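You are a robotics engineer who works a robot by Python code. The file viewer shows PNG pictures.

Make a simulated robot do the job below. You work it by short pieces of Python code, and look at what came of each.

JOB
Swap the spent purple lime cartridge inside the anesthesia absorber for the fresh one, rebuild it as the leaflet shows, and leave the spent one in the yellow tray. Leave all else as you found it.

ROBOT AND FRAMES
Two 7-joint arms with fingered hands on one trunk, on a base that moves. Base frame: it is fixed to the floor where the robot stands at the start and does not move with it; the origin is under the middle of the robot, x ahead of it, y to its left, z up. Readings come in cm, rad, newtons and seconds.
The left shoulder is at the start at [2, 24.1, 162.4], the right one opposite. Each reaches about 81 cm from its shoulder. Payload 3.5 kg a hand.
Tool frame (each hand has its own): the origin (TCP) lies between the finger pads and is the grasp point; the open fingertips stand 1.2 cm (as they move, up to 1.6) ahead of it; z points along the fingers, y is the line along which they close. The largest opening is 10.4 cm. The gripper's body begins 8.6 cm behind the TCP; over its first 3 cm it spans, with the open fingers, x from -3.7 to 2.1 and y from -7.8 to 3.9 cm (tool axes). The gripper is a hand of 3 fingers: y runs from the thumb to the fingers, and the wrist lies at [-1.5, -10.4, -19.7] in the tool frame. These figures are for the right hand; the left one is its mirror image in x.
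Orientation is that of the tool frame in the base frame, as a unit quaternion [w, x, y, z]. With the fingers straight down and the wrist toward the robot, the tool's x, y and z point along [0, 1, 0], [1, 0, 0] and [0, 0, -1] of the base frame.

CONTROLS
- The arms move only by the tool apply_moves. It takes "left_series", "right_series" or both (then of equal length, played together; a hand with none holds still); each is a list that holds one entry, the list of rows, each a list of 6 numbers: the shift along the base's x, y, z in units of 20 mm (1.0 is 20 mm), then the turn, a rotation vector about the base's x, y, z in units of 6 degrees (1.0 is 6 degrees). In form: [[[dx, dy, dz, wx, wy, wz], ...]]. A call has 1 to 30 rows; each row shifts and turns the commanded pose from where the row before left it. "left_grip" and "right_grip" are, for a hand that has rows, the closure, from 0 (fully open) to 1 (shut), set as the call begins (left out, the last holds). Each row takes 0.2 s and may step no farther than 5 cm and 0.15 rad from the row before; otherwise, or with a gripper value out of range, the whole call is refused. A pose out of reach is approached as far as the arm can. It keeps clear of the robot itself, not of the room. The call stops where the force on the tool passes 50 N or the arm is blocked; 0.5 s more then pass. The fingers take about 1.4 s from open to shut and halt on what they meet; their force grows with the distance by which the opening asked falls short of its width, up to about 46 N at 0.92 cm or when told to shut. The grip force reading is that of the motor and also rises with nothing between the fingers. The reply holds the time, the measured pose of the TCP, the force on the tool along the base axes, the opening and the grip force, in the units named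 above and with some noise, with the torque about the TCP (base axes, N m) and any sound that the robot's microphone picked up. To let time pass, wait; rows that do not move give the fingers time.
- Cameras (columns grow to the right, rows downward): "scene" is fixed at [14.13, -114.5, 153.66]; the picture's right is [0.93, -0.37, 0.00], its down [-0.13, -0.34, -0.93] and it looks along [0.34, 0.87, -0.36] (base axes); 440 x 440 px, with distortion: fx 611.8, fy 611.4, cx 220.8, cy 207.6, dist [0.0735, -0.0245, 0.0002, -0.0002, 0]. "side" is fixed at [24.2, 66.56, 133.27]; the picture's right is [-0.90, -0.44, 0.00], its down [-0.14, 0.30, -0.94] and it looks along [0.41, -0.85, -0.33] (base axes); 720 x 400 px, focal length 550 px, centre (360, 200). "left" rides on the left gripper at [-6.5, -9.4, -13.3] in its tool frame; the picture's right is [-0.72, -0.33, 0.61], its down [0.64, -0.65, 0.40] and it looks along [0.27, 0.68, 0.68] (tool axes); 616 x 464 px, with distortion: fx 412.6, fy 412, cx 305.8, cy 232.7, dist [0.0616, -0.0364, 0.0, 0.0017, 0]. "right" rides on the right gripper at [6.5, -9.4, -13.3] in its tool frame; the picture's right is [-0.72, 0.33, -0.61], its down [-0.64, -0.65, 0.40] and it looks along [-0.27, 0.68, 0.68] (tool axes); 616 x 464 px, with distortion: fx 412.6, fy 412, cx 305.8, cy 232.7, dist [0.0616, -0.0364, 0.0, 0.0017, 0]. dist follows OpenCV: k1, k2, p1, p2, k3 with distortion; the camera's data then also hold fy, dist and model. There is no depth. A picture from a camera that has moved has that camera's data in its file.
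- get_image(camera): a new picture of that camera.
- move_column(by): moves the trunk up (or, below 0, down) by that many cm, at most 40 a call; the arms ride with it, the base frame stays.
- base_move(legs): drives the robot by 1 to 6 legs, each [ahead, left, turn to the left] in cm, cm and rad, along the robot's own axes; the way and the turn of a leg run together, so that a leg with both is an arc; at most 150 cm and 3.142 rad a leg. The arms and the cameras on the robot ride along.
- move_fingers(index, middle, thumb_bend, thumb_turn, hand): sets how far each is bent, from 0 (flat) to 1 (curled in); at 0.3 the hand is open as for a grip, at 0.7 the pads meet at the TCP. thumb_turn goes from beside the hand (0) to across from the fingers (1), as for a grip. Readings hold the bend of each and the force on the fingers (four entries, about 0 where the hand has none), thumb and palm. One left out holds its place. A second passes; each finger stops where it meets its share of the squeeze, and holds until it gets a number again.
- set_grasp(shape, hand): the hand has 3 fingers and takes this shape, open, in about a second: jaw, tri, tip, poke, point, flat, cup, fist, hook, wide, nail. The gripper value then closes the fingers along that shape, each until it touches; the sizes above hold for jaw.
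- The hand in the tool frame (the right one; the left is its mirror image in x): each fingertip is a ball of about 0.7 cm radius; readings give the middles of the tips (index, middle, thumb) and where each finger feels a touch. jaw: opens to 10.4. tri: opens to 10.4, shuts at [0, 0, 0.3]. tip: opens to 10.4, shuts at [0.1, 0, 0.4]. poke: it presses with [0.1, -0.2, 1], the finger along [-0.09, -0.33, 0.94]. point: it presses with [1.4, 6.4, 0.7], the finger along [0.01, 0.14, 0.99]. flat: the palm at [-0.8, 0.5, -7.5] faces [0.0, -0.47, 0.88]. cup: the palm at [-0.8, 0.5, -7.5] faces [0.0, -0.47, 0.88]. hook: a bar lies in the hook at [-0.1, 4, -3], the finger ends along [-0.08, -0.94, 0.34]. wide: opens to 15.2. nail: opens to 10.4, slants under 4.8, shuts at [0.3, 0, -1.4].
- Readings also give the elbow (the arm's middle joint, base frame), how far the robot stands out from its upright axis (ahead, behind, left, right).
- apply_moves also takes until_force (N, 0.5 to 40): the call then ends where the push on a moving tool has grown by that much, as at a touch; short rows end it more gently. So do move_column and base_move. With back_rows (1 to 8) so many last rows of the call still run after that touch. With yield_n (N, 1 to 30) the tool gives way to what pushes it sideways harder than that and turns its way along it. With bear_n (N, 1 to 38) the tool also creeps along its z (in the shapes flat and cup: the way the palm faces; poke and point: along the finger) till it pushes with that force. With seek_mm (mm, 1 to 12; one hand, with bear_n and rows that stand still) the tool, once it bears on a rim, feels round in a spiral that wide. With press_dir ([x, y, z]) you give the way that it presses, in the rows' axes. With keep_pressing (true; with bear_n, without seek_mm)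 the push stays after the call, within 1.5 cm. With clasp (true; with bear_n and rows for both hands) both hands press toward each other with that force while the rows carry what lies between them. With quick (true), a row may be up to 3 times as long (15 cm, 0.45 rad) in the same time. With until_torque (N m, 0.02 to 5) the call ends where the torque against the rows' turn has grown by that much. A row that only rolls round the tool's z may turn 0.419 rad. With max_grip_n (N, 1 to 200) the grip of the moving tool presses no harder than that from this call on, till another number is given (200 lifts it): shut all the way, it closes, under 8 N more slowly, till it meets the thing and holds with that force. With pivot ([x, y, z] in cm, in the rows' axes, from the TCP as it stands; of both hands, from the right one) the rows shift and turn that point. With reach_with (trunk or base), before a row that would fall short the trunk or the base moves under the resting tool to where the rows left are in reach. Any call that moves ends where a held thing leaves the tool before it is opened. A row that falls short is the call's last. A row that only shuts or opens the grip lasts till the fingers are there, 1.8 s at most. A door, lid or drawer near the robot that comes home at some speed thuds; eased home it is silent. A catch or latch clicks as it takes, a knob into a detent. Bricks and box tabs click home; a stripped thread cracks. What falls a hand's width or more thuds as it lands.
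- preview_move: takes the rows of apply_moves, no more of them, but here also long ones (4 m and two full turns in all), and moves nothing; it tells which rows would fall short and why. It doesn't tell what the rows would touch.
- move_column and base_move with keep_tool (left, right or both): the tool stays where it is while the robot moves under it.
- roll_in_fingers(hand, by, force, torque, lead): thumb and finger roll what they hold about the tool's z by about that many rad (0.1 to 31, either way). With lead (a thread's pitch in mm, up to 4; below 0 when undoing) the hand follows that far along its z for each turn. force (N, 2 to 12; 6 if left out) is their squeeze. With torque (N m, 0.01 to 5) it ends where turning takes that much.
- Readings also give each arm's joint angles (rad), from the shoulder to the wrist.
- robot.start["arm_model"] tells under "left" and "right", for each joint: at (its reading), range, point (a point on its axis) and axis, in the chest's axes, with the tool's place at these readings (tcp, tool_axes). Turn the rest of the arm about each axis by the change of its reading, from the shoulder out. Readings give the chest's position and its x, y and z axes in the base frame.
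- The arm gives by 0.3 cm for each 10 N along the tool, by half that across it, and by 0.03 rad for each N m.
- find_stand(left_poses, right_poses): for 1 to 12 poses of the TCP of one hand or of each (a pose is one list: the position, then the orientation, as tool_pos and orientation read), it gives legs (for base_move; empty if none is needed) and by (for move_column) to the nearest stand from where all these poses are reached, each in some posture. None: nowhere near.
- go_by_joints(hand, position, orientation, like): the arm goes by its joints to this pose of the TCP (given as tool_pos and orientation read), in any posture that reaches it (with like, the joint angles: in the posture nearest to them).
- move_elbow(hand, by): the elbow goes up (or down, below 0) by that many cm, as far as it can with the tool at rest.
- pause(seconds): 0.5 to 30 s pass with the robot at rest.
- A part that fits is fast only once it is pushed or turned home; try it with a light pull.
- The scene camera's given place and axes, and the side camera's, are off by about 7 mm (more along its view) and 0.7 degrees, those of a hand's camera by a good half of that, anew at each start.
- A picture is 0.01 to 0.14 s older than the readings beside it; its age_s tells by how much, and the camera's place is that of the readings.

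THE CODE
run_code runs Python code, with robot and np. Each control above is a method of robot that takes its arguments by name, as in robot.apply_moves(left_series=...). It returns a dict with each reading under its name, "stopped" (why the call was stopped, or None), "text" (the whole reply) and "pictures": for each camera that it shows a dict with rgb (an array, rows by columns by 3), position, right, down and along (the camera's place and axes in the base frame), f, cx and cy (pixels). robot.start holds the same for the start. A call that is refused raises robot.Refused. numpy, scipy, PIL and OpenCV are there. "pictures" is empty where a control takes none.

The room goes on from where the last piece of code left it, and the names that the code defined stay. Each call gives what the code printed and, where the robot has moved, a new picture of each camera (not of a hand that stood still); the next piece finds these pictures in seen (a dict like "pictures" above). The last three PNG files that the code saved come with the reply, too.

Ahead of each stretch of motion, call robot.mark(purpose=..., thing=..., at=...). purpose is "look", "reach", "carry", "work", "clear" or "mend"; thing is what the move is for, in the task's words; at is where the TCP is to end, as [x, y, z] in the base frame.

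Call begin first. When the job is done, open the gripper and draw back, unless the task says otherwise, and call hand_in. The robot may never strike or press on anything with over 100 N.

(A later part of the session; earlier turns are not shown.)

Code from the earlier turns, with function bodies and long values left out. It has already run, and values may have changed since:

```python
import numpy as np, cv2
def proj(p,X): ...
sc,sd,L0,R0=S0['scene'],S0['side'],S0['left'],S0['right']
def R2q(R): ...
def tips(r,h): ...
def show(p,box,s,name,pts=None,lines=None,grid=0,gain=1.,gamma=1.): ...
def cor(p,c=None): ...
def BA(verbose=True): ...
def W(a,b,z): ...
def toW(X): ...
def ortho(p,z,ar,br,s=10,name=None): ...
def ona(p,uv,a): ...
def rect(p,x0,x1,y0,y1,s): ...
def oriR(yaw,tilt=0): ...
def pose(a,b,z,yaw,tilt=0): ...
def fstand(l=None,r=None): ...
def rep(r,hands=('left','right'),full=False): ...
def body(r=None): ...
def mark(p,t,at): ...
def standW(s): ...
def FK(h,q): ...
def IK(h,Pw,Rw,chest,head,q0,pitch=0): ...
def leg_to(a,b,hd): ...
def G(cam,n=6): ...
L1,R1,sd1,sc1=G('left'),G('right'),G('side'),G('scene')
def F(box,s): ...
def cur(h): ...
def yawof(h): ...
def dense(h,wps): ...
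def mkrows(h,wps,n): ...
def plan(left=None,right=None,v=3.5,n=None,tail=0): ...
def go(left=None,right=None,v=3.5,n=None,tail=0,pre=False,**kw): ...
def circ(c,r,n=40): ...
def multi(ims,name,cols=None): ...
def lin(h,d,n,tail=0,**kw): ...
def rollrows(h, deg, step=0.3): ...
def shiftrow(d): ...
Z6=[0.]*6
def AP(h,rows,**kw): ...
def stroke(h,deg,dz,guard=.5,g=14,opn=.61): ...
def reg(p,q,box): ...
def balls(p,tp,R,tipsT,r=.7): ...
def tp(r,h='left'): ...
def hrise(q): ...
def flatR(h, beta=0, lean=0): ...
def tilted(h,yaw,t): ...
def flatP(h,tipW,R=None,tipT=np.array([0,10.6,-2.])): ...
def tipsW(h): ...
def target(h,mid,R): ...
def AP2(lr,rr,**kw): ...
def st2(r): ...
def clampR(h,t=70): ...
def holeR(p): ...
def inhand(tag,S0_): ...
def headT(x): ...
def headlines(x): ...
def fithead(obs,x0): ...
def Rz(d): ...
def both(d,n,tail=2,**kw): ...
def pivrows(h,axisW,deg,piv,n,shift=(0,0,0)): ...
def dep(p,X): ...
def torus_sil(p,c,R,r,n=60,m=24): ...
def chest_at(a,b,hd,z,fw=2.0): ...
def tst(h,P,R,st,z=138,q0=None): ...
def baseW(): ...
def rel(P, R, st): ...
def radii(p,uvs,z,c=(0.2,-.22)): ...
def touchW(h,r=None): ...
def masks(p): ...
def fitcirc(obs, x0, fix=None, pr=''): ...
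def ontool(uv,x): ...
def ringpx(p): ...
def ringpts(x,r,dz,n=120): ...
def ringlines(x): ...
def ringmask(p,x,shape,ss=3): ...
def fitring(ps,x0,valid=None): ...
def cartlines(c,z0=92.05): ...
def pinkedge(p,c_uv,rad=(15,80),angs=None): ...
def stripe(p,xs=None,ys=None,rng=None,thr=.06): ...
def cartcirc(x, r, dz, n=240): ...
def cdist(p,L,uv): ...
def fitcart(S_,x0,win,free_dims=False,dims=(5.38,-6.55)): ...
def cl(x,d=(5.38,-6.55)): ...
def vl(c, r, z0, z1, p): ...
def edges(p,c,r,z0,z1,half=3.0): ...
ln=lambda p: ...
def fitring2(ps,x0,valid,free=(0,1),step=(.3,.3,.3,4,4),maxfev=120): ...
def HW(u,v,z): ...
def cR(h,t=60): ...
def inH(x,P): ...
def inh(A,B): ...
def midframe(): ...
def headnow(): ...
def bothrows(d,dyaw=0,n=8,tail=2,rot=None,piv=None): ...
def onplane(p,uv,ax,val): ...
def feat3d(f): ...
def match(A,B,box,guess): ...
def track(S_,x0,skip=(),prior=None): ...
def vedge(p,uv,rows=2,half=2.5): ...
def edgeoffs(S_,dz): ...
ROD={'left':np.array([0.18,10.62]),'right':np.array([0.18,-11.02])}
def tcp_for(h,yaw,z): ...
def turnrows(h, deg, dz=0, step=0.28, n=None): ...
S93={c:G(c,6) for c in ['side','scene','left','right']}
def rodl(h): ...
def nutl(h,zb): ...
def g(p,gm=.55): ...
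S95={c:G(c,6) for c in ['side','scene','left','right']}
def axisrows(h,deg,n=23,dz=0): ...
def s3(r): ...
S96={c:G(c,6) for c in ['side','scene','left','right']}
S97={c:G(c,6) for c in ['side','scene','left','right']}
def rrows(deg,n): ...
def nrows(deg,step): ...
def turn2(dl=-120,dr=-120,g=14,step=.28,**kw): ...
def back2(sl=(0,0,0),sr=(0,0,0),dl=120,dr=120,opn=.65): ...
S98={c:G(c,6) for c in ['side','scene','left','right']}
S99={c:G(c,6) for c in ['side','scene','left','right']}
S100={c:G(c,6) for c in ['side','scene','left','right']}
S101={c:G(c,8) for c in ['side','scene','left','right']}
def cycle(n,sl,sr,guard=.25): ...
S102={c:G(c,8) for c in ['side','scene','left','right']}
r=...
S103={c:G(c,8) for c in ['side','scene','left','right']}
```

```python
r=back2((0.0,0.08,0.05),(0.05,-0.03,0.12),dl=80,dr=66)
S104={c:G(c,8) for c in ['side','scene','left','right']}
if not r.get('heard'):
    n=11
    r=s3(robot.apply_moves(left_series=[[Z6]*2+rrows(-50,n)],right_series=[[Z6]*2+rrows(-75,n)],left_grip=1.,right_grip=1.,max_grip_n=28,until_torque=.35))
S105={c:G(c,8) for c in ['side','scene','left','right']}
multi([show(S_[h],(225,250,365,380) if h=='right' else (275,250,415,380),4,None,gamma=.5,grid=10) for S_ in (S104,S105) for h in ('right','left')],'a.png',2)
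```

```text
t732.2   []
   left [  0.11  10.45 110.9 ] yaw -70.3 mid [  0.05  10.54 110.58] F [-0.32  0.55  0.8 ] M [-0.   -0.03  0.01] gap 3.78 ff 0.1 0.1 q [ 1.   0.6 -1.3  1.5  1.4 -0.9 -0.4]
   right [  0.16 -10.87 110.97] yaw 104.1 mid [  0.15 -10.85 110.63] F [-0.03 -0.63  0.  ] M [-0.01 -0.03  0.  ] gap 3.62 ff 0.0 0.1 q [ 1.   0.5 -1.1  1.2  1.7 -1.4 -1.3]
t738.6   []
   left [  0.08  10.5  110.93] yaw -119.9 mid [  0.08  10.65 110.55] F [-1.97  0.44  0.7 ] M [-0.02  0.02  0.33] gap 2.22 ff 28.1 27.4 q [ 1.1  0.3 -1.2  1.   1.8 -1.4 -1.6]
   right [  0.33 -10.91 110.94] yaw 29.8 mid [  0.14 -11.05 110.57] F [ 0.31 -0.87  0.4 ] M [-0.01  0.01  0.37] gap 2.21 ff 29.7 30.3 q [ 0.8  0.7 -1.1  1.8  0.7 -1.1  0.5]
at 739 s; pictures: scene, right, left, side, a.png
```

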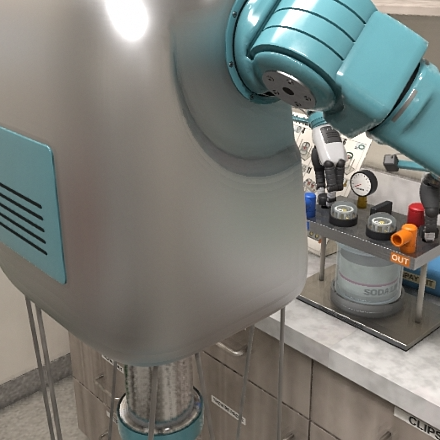

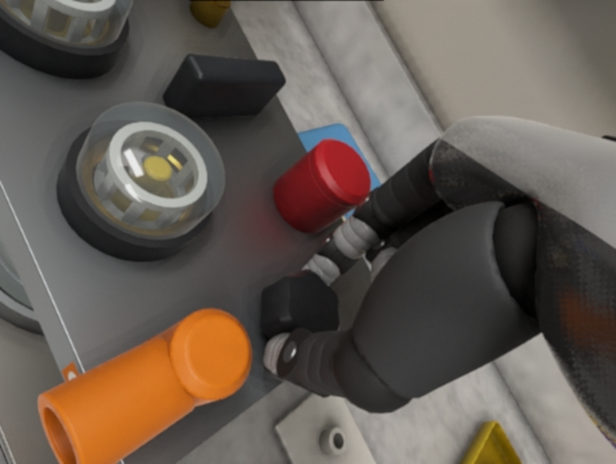

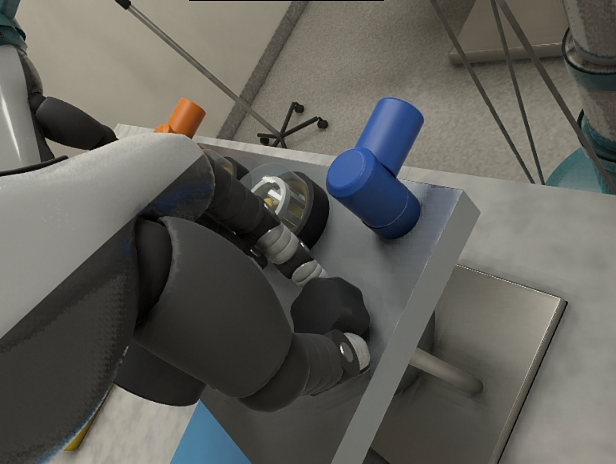

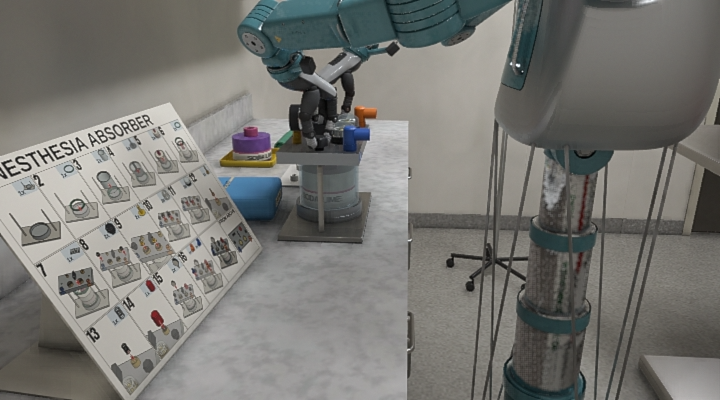

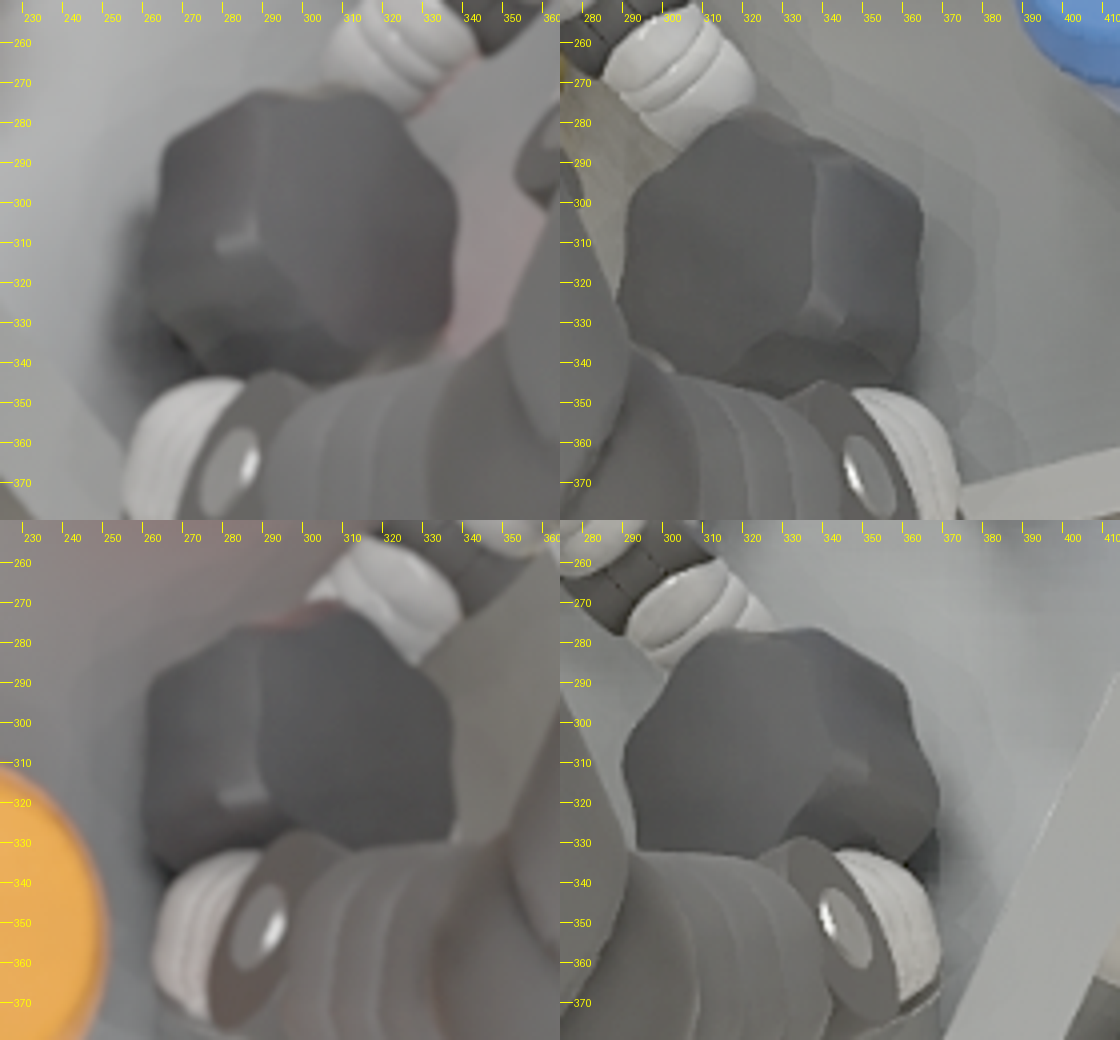

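```python
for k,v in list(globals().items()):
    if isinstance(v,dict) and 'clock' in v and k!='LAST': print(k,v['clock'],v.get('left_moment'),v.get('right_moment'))
sd5=G('side',30); sc5=G('scene',30)
multi([show(S_,(304,122,334,158),14,None,gamma=.6,grid=4) for S_ in (sd5,sd1,sd)],'a.png',3)
x=track({'side':sd5,'scene':sc5},[0.19,-0.22,109.03,0,0,0])
for nm,p in (('now',sd5),('start',sd1)):
    a=p['rgb'].astype(float).mean(2)
    print(nm,np.round(a[132:155,316:321].mean(1)))
```

```text
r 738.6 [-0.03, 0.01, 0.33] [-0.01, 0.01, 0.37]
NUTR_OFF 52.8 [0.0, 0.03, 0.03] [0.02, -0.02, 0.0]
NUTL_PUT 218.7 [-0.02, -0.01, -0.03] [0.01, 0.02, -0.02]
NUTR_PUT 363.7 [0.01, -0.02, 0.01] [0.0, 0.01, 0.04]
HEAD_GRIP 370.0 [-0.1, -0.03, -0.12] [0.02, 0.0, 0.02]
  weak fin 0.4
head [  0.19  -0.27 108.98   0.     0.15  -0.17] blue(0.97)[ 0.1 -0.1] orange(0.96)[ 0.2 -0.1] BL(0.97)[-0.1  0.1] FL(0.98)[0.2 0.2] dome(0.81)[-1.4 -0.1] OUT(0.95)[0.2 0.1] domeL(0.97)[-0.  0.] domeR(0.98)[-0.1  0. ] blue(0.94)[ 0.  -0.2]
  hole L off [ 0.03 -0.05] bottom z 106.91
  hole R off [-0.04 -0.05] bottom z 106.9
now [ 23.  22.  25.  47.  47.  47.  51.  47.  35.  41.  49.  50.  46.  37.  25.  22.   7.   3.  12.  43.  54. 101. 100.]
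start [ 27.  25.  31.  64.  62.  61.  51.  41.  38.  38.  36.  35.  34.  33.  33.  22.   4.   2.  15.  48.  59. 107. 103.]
at 739 s; pictures: a.png
```

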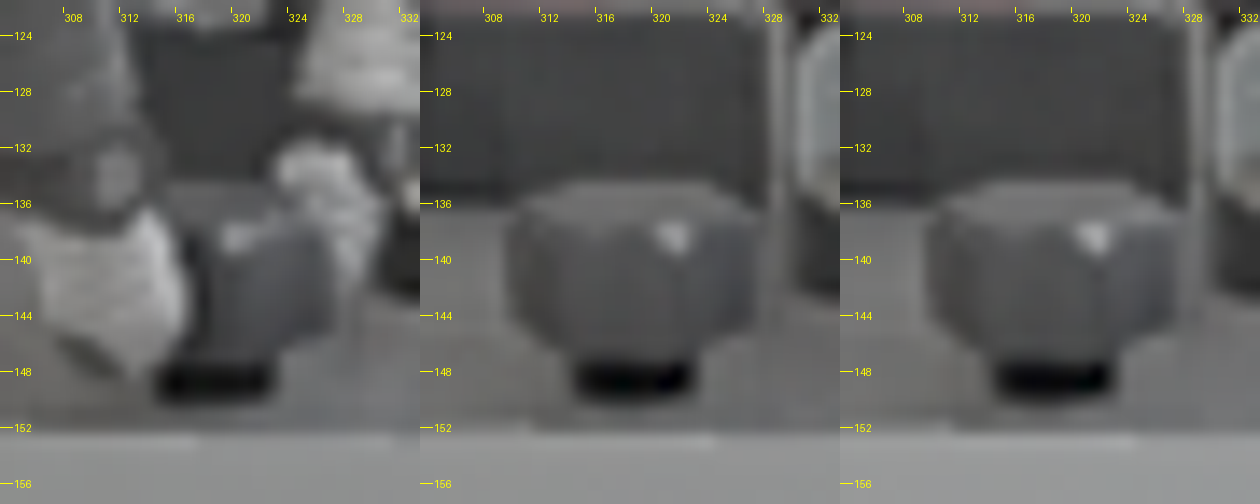

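```python
def nutview(S_,h):
    c=ROD[h]; return ortho(g(S_[h],.5),111.55,(c[0]-2.2,c[0]+2.2),(c[1]-2.2,c[1]+2.2),75)
multi([nutview(S_,h) for h in ('left','right') for S_ in (S102,S103,S104,S105)],'a.png',4)
```

```text
at 739 s; pictures: a.png
```

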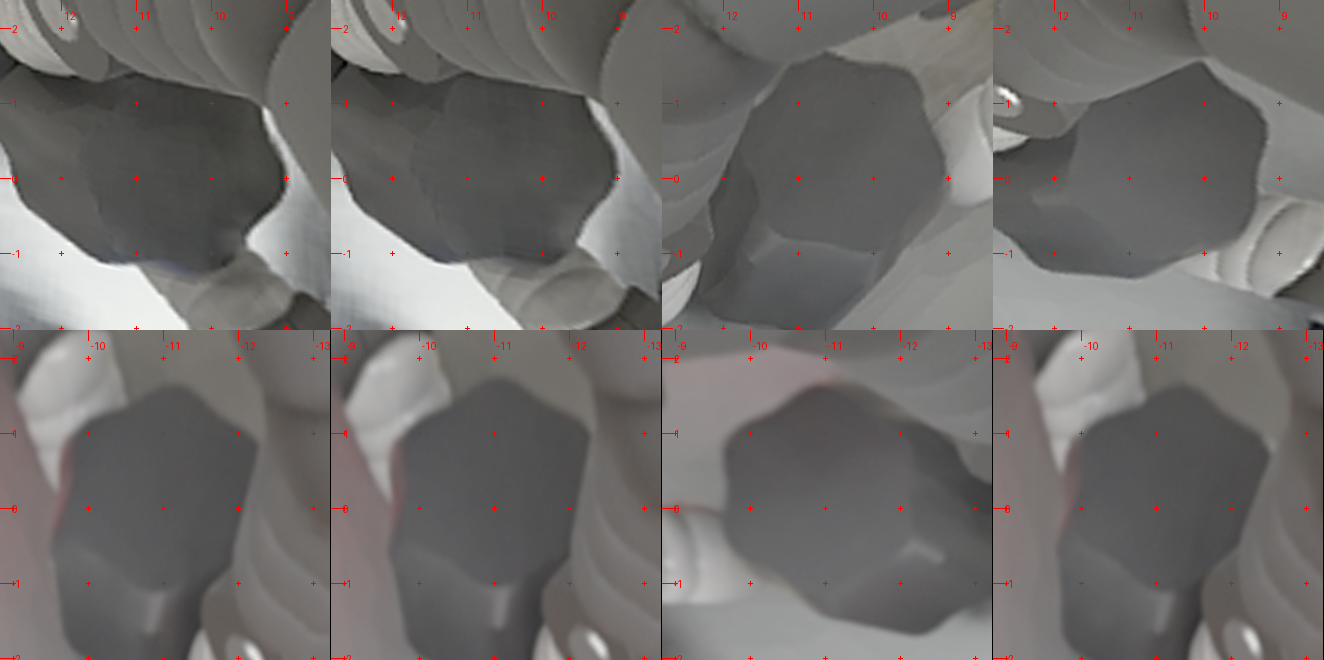

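```python
n=5
r=s3(robot.apply_moves(left_series=[rrows(-18,n)+[Z6]*2],right_series=[rrows(-18,n)+[Z6]*2],left_grip=1.,right_grip=1.,max_grip_n=32,until_torque=.14))
S106={c:G(c,8) for c in ['left','right']}
multi([nutview(S_,h) for h in ('left','right') for S_ in (S105,S106)],'a.png',2)
```

```text
t740.1   []
   left [  0.04  10.52 110.92] yaw -137.9 mid [  0.09  10.62 110.6 ] F [-4.72  0.54 -0.7 ] M [-0.02  0.02  0.36] gap 2.18 ff 32.8 31.6 q [ 1.2  0.1 -1.3  0.7  1.8 -1.6 -1.9]
   right [  0.31 -10.95 110.95] yaw 11.7 mid [  0.16 -10.98 110.57] F [ 1.54 -1.56  0.6 ] M [ 0.01 -0.    0.41] gap 2.06 ff 33.0 32.8 q [ 0.8  0.6 -1.   1.9  0.5 -1.3  0.8]
at 740 s; pictures: scene, right, left, side, a.png
```

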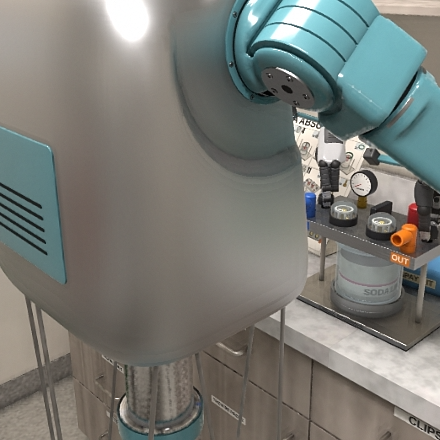

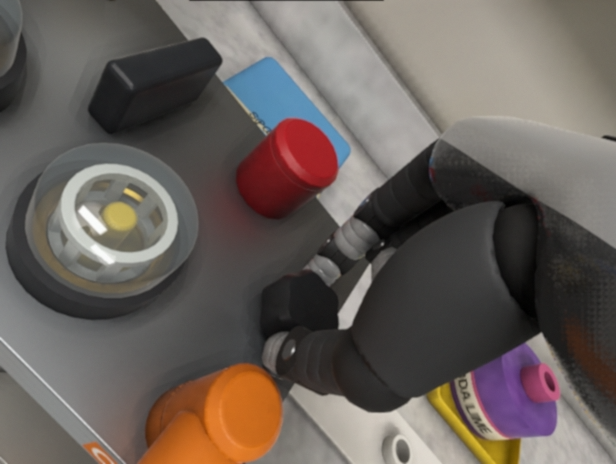

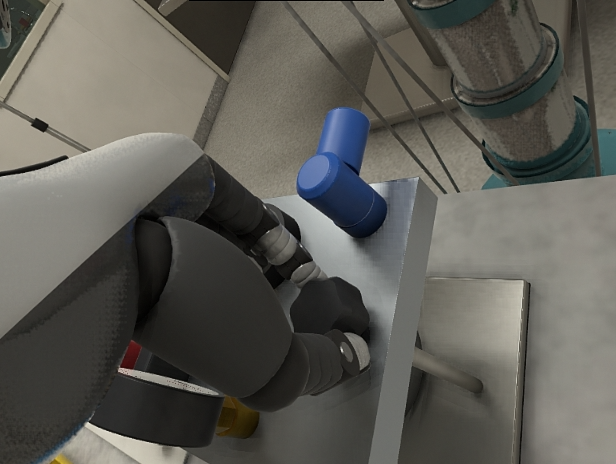

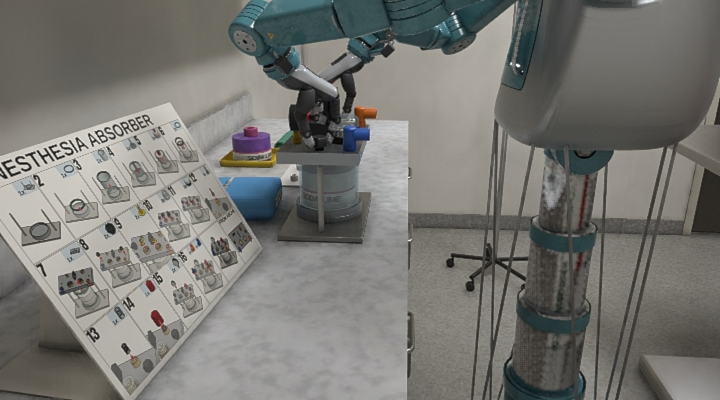

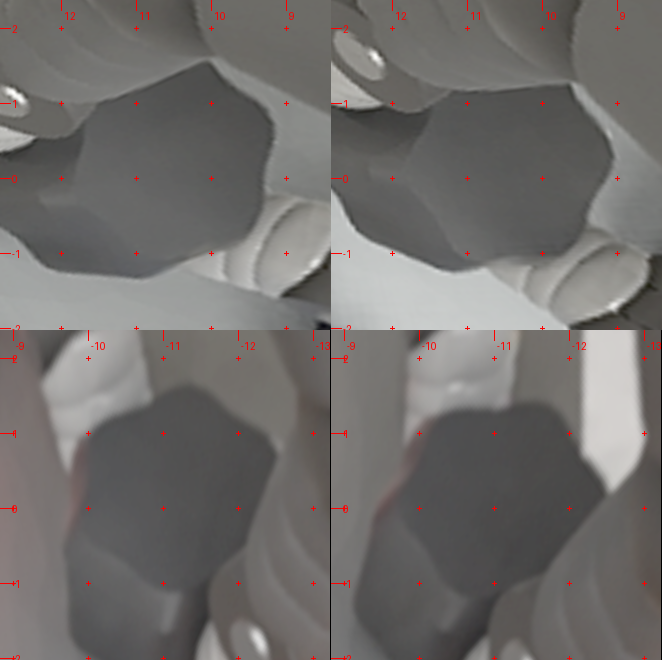

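```python
multi([ortho(g(S_['left'],.8),113.3,(-8,-3),(7.5,12.5),70) for S_ in (S104,S105,S106)]+[ortho(g(S_['right'],.8),113.3,(-8,-3),(-13,-8),70) for S_ in (S104,S105,S106)],'a.png',3)
multi([show(S106['left'],(280,95,400,250),5,None,gamma=.7),show(S96['left'],(260,110,380,265),5,None,gamma=.7)],'b.png')
```

```text
at 740 s; pictures: a.png, b.png
```

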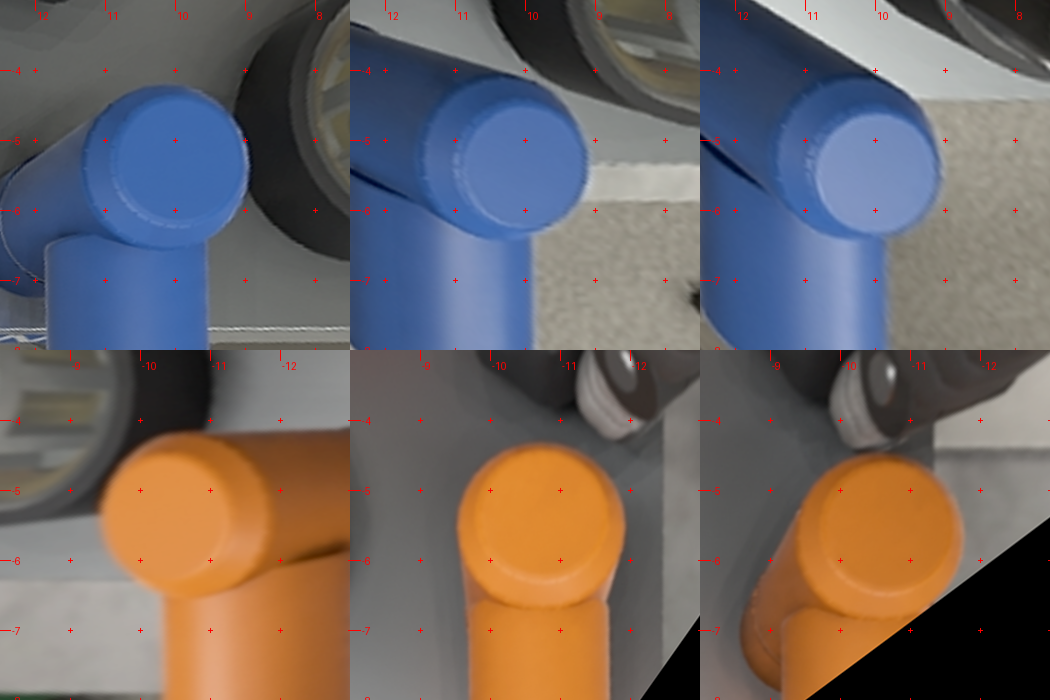

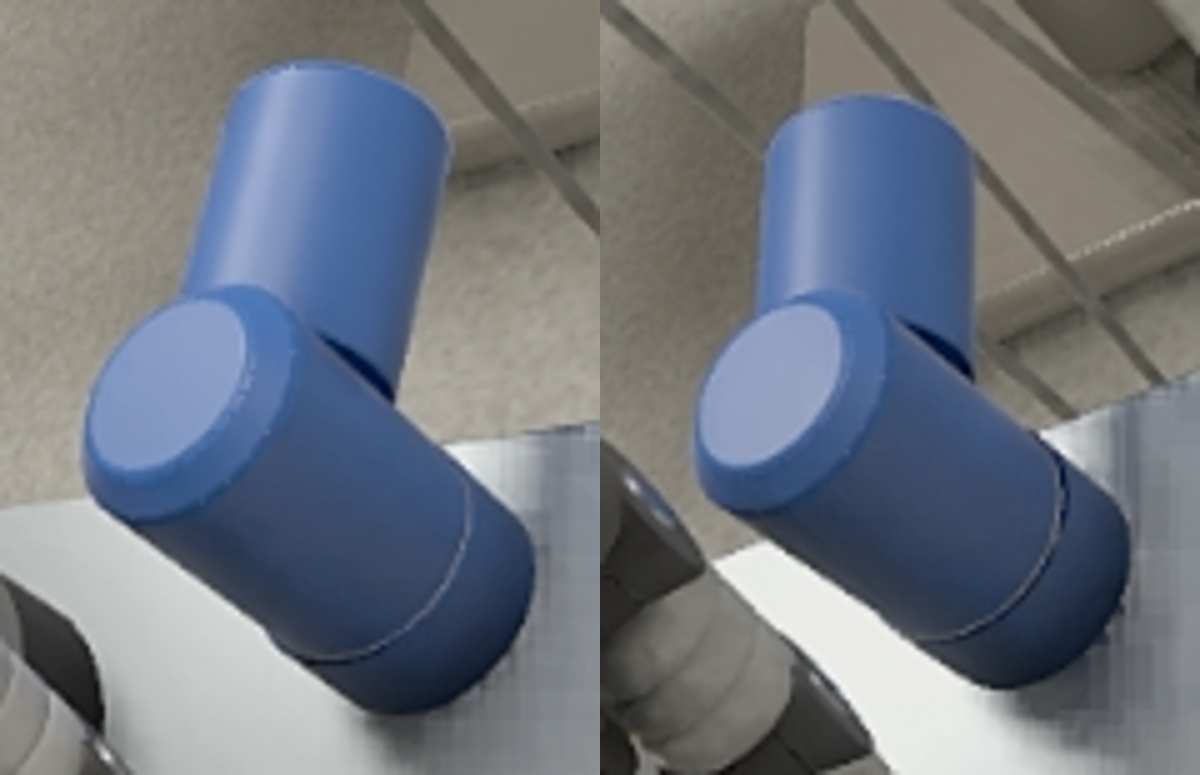

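```python
def seam(p,c,s=6):
    uv=proj(p,W(c[0],c[1],110.3))[0]; d=(W(c[0],c[1],110.3)-p['position'])@np.array(p['along']); R_=int(2.2*p['f']/d)
    return show(p,(int(uv[0])-R_,int(uv[1])-R_,int(uv[0])+R_,int(uv[1])+R_),170/R_,None,gamma=.7)
EO=(-5.4,-10.6); EB=(-5.4,10.1)
names=[k for k,v in globals().items() if isinstance(v,dict) and 'rgb' in v and v.get('cam') in ('left','right')]
print(names)
def vis(p,c):
    uv=proj(p,W(c[0],c[1],110.3))[0]; d=(W(c[0],c[1],110.3)-p['position'])@np.array(p['along']); return 0<d<32 and 10<uv[0]<606 and 10<uv[1]<454
lo=[k for k in names if globals()[k]['cam']=='right' and vis(globals()[k],EO)][:8]; lb=[k for k in names if globals()[k]['cam']=='left' and vis(globals()[k],EB)][:8]
print(lo,lb)
multi([seam(cor(globals()[k]),EO) for k in lo],'a.png',4)
multi([seam(cor(globals()[k]),EB) for k in lb],'b.png',4)
multi([seam(cor(S_['left']),EB) for S_ in (S93,S95,S96,S97,S98,S99,S101,S103)],'c.png',4)
```

```text
['L0', 'R0', 'cL0', 'cR0', 'L1', 'cL1', 'cR1', 'L2', 'R2', 'L3', 'R3', 'R4', 'L5', 'R5', 'L6', 'R6', 'L7', 'R7', 'L8', 'L9', 'L10', 'R11', 'L11', 'R12', 'R13', 'L15', 'L16', 'R16', 'L17', 'R17', 'L18', 'R18', 'L19', 'L20', 'L27', 'R27', 'R_', 'Lc', 'P51', 'P48', 'P45', 'P46', 'Lp', 'LF', 'P59', 'pL']
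['R2', 'R3', 'R4', 'R5', 'R6', 'R7', 'R11', 'R13'] ['L2', 'L3', 'L5', 'L6', 'L7', 'L11']
at 740 s; pictures: a.png, b.png, c.png
```

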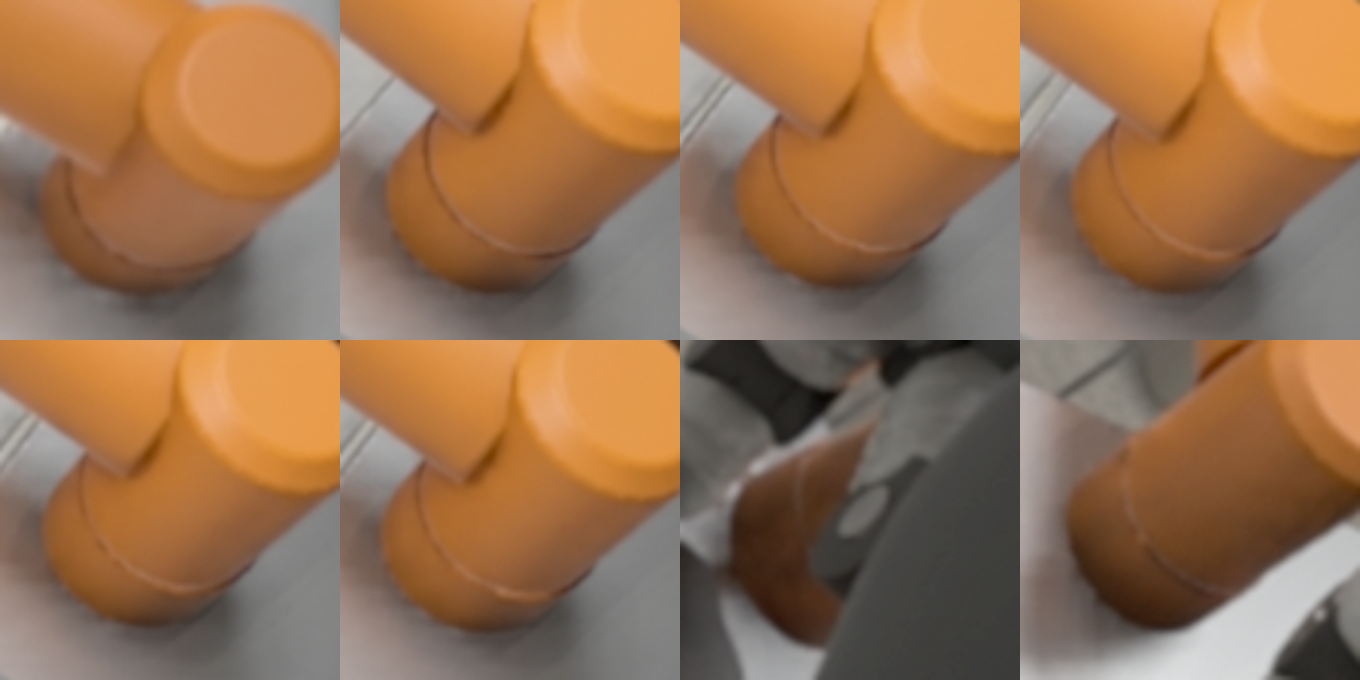

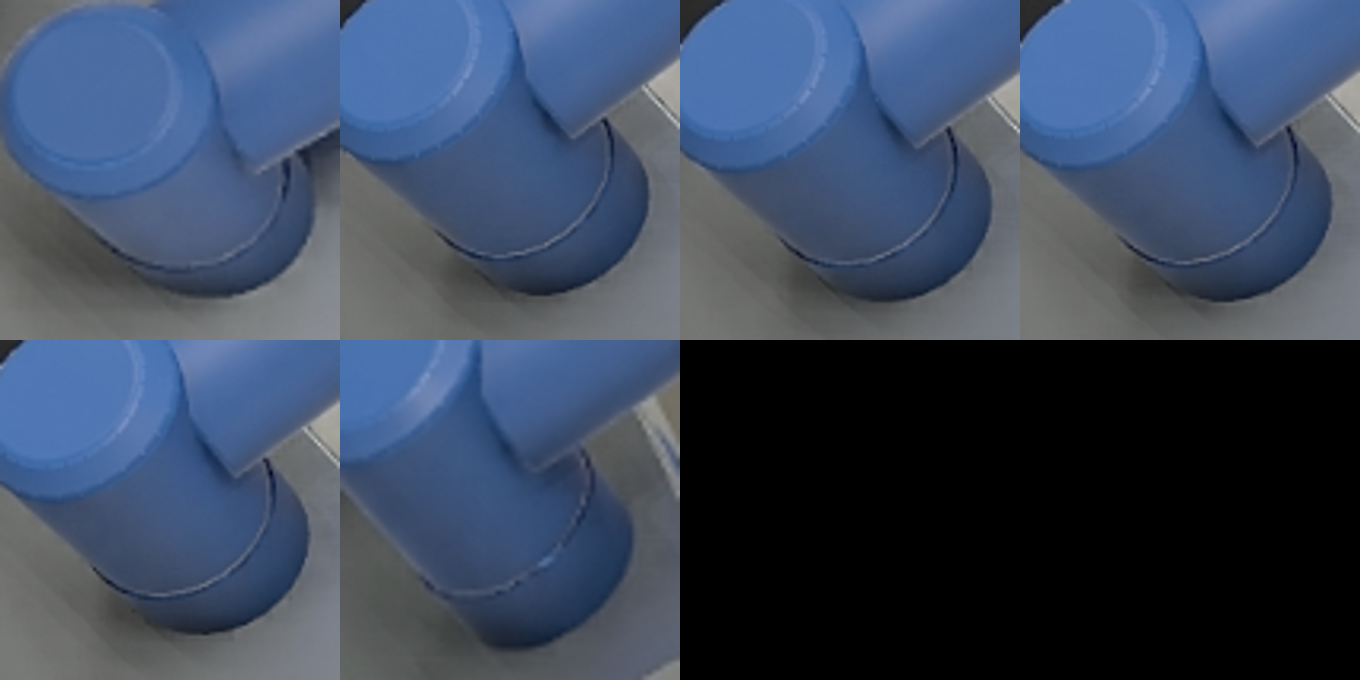

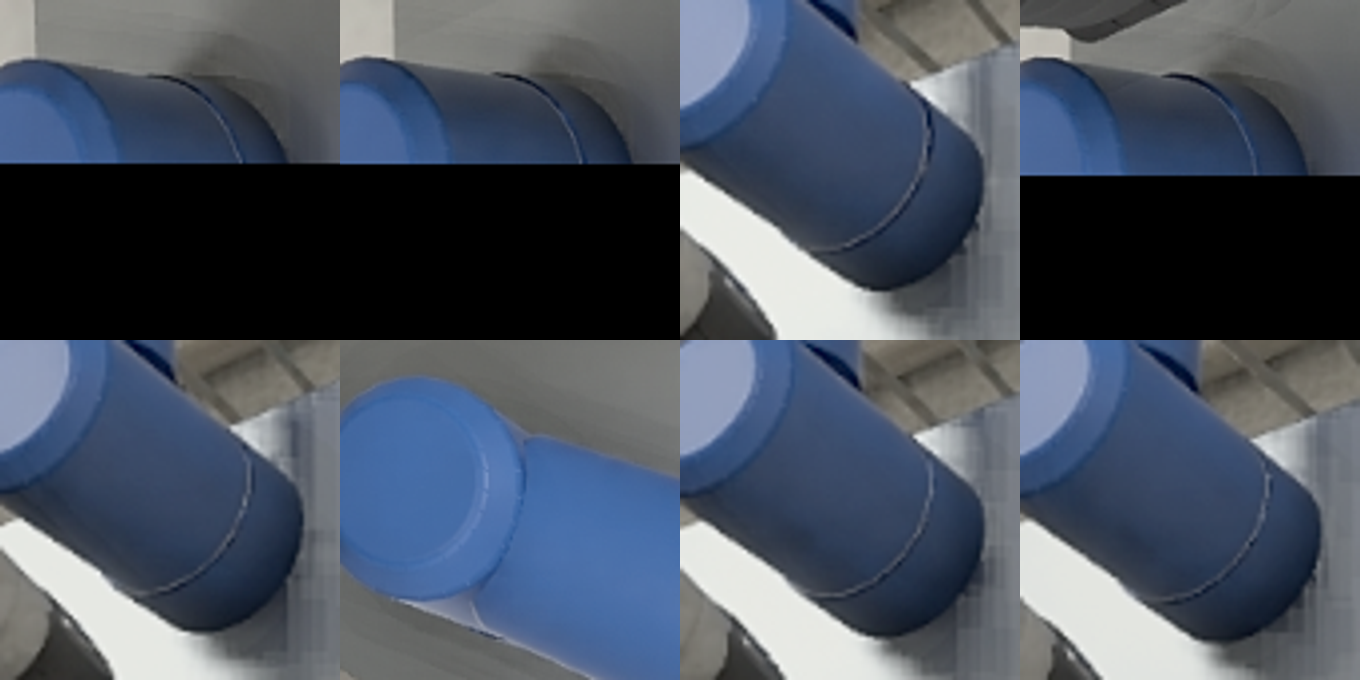

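```python
mark('clear','head nuts',W(0.1,10.6,115.3))
up=[Z6]*2+[shiftrow((0,0,k)) for k in (.5,1.1,1.4,1.0,.4)]
r=s3(robot.apply_moves(left_series=[up],right_series=[up],left_grip=.66,right_grip=.66))
mark('mend','blue and orange elbows',W(-5.38,10.08,114.7))
r=go([(-5.38,10.08,115.15,-130)],[(-5.43,-10.6,115.15,25)],n=6,tail=1,left_grip=1.,right_grip=1.,max_grip_n=25)
s3(r)
for h in ('left','right'): print(r[h+'_fingertips'])
S107={c:G(c,8) for c in ['side','scene','left','right']}
multi([show(S107['side'],(290,70,390,160),7,None),show(S107['scene'],(290,150,440,270),5,None)],'b.png')
multi([show(S107['right'],(200,220,380,400),3.8,None,gamma=.7),show(S107['left'],(250,220,430,400),3.8,None,gamma=.7)],'a.png')
```

```text
t742.7   []
   left [  0.05  10.57 115.25] yaw -138.6 mid [  0.01  10.59 114.95] F [ 0.28 -0.11 -0.1 ] M [ 0.02  0.   -0.01] gap 3.59 ff 0.1 0.0 q [ 1.3  0.2 -1.3  0.8  1.8 -1.7 -1.8]
   right [  0.08 -11.02 115.3 ] yaw 11.2 mid [  0.02 -11.08 114.98] F [-0.67 -0.06 -0.2 ] M [-0.01  0.    0.03] gap 3.58 ff 0.0 0.0 q [ 0.8  0.6 -1.   1.9  0.5 -1.4  0.9]
t 744.8 stopped: None
  left W [ -5.13   9.99 115.29] yaw -129.7 z [-0.   -0.01 -1.  ] F [ 0.15 -0.17  0.1 ] M [-0.    0.02 -0.01] gap 0.0 grip 21.6 ff [0.0, 0.0, 0.0, 0.0, 0.0, 0.1] q [1.173, 0.414, -1.276, 1.318, 1.824, -1.489, -1.435] elb [-17.89  36.38 135.57]
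  right W [ -5.32 -10.64 115.28] yaw 25.1 z [ 0. -0. -1.] F [-0.54 -0.01  0.3 ] M [-0.03 -0.01  0.  ] gap 0.01 grip 25.2 ff [0.1, 0.1, 0.0, 0.0, 0.0, 0.1] q [0.771, 0.766, -1.023, 2.14, 0.635, -1.299, 0.721] elb [-27.87 -40.36 130.2 ]
  KEYS {"left joints allow a turn about the tool's z of": [1.92, -3.84], "right joints allow a turn about the tool's z of": [0.873, -3.665]}
t744.8   []
   left [ -5.13   9.99 115.29] yaw -129.7 mid [ -5.11  10.03 114.99] F [ 0.15 -0.17  0.1 ] M [-0.    0.02 -0.01] gap 0.0 ff 0.0 0.0 q [ 1.2  0.4 -1.3  1.3  1.8 -1.5 -1.4]
   right [ -5.32 -10.64 115.28] yaw 25.1 mid [ -5.49 -10.59 114.93] F [-0.54 -0.01  0.3 ] M [-0.03 -0.01  0.  ] gap 0.01 ff 0.1 0.0 q [ 0.8  0.8 -1.   2.1  0.6 -1.3  0.7]
[[-0.07, 0.56, 0.37], [0.8, -0.43, -4.74], [0.05, -0.65, 0.23]]
[[0.27, 0.37, 0.4], [-0.9, -0.36, -5.0], [-0.04, -0.65, 0.29]]
at 745 s; pictures: scene, right, left, side, b.png, a.png
```

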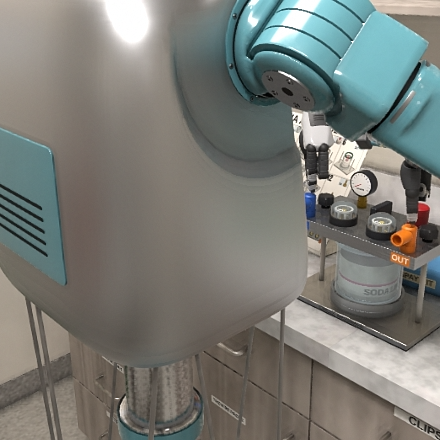

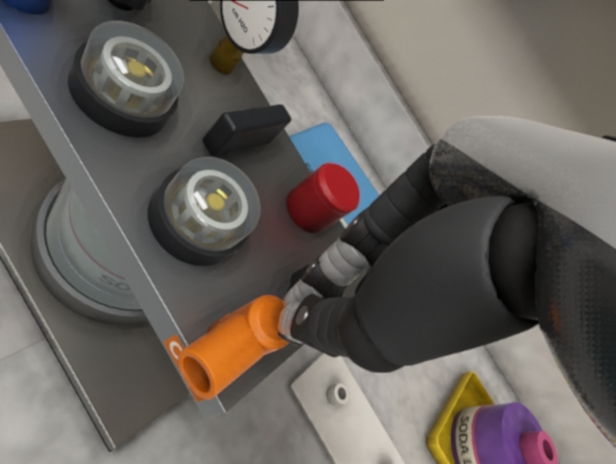

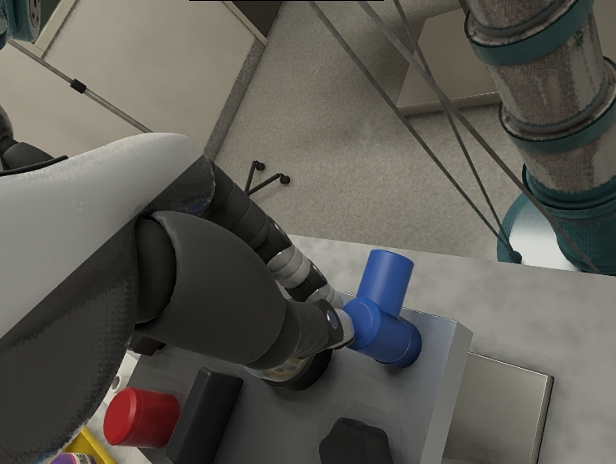

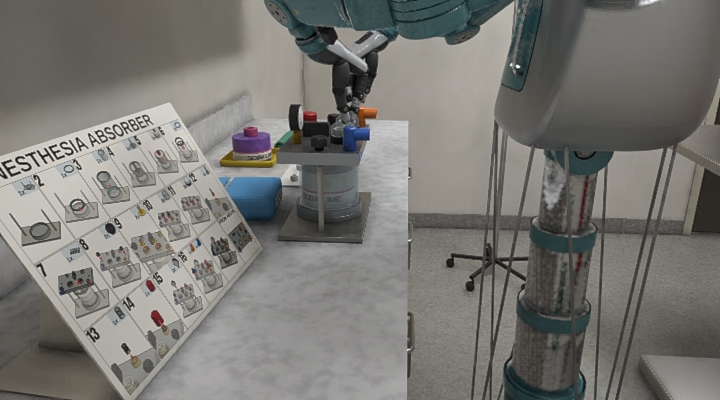

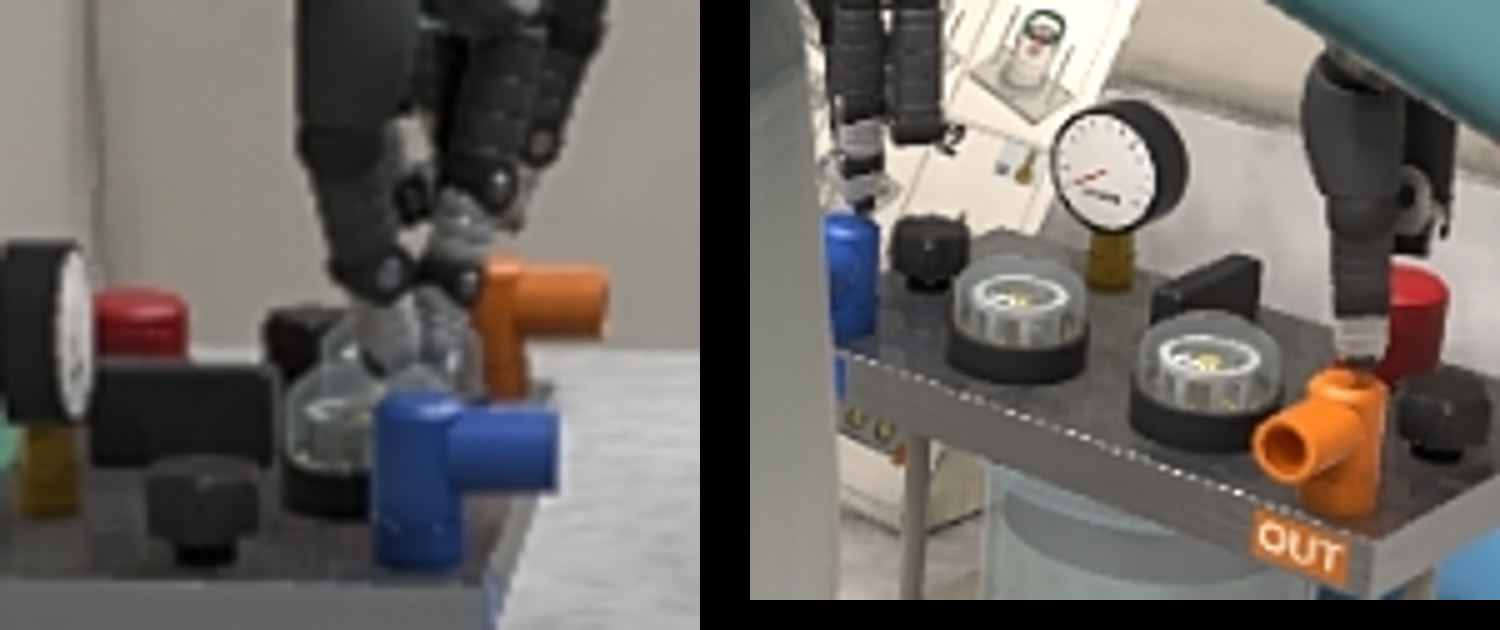

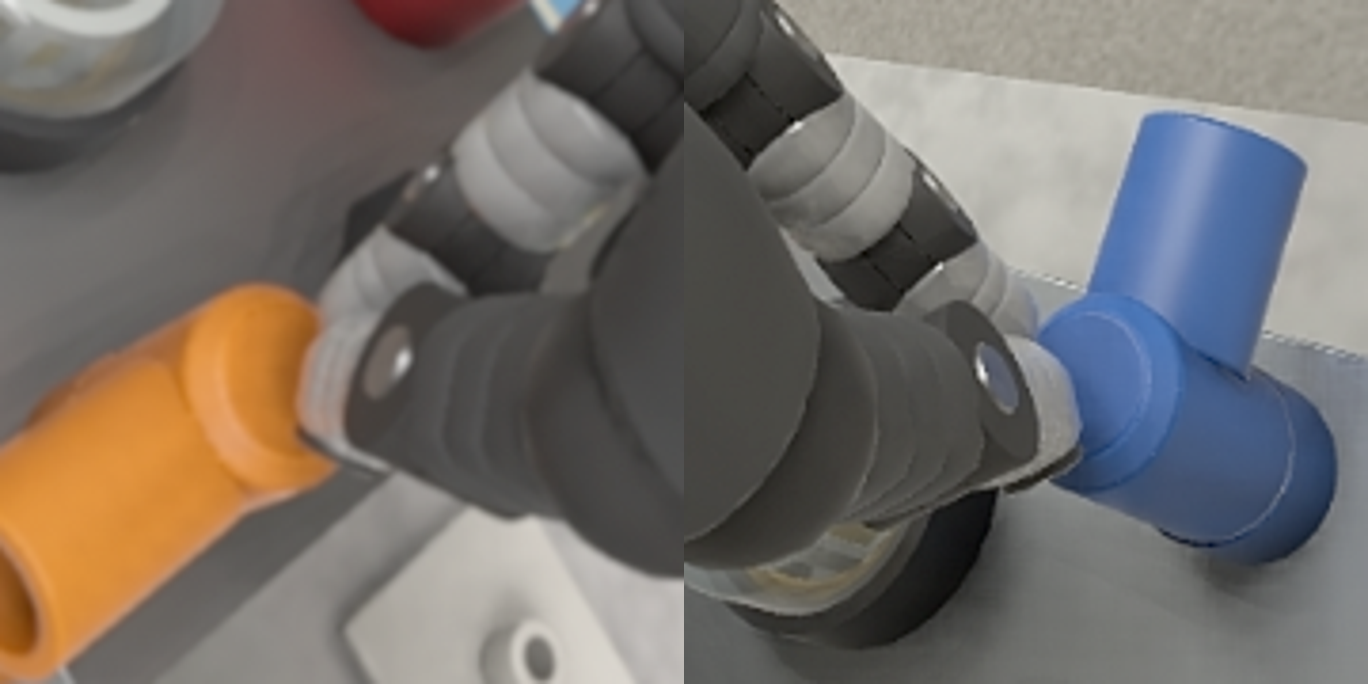

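```python
mark('mend','blue and orange elbows',W(-5.38,10.08,114.4))
r=s3(robot.apply_moves(left_series=[[shiftrow((-0.25,0.04,-0.2)),shiftrow((0,0,-0.25))]],right_series=[[shiftrow((0.03,0,-0.2)),shiftrow((0,0,-0.25))]]))
r=s3(robot.apply_moves(left_series=[[Z6]*8],right_series=[[Z6]*8],bear_n=14))
for h in ('left','right'): tp(r,h)
S108={c:G(c,8) for c in ['side','scene','left','right']}
multi([show(S108['side'],(290,70,390,160),7,None),show(S108['scene'],(290,150,440,270),5,None)],'b.png')
multi([show(S108['right'],(200,220,380,400),3.8,None,gamma=.7),show(S108['left'],(250,220,430,400),3.8,None,gamma=.7)],'a.png')
```

```text
t745.8   []
   left [ -5.59  10.09 114.81] yaw -129.7 mid [ -5.44  10.25 114.51] F [ 0.43 -0.27  1.  ] M [0.   0.01 0.03] gap 0.0 ff 0.0 0.0 q [ 1.2  0.4 -1.3  1.3  1.8 -1.5 -1.4]
   right [ -5.25 -10.68 114.83] yaw 25.1 mid [ -5.27 -10.73 114.54] F [-0.06  0.13  0.7 ] M [ 0.02 -0.02 -0.04] gap 0.01 ff 0.0 0.0 q [ 0.8  0.8 -1.   2.1  0.6 -1.3  0.7]
t747.9  snap, snap []
   left [ -5.61   9.98 114.34] yaw -129.8 mid [ -5.47   9.98 114.41] F [-1.88 -3.46 10.6 ] M [ 0.03  0.04 -0.08] gap 0.0 ff 12.2 0.1 q [ 1.2  0.4 -1.3  1.3  1.8 -1.5 -1.4]
   right [ -5.09 -10.65 114.56] yaw 25.3 mid [ -5.11 -10.76 114.25] F [ 1.76 -1.   12.  ] M [ 0.03  0.03 -0.03] gap 0.01 ff 0.1 0.0 q [ 0.8  0.8 -1.   2.1  0.6 -1.3  0.7]
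    tips [[-0.45, -0.65, -0.03], [0.81, -0.34, -5.29], [0.67, 0.47, -0.12]] ff [12.2, 0.0, 0.0, 0.0, 0.1, 0.0] touch [[-0.31, -0.28, 0.39], None, None] mean [-0.33  0.17 10.62]
    tips [[0.2, 0.25, 0.41], [-0.81, -0.17, -5.9], [-0.38, -0.4, 0.21]] ff [0.1, 0.0, 0.0, 0.0, 0.0, 0.0] touch None mean [ 0.28 -1.04 12.36]
at 748 s; pictures: scene, right, left, side, b.png, a.png
```

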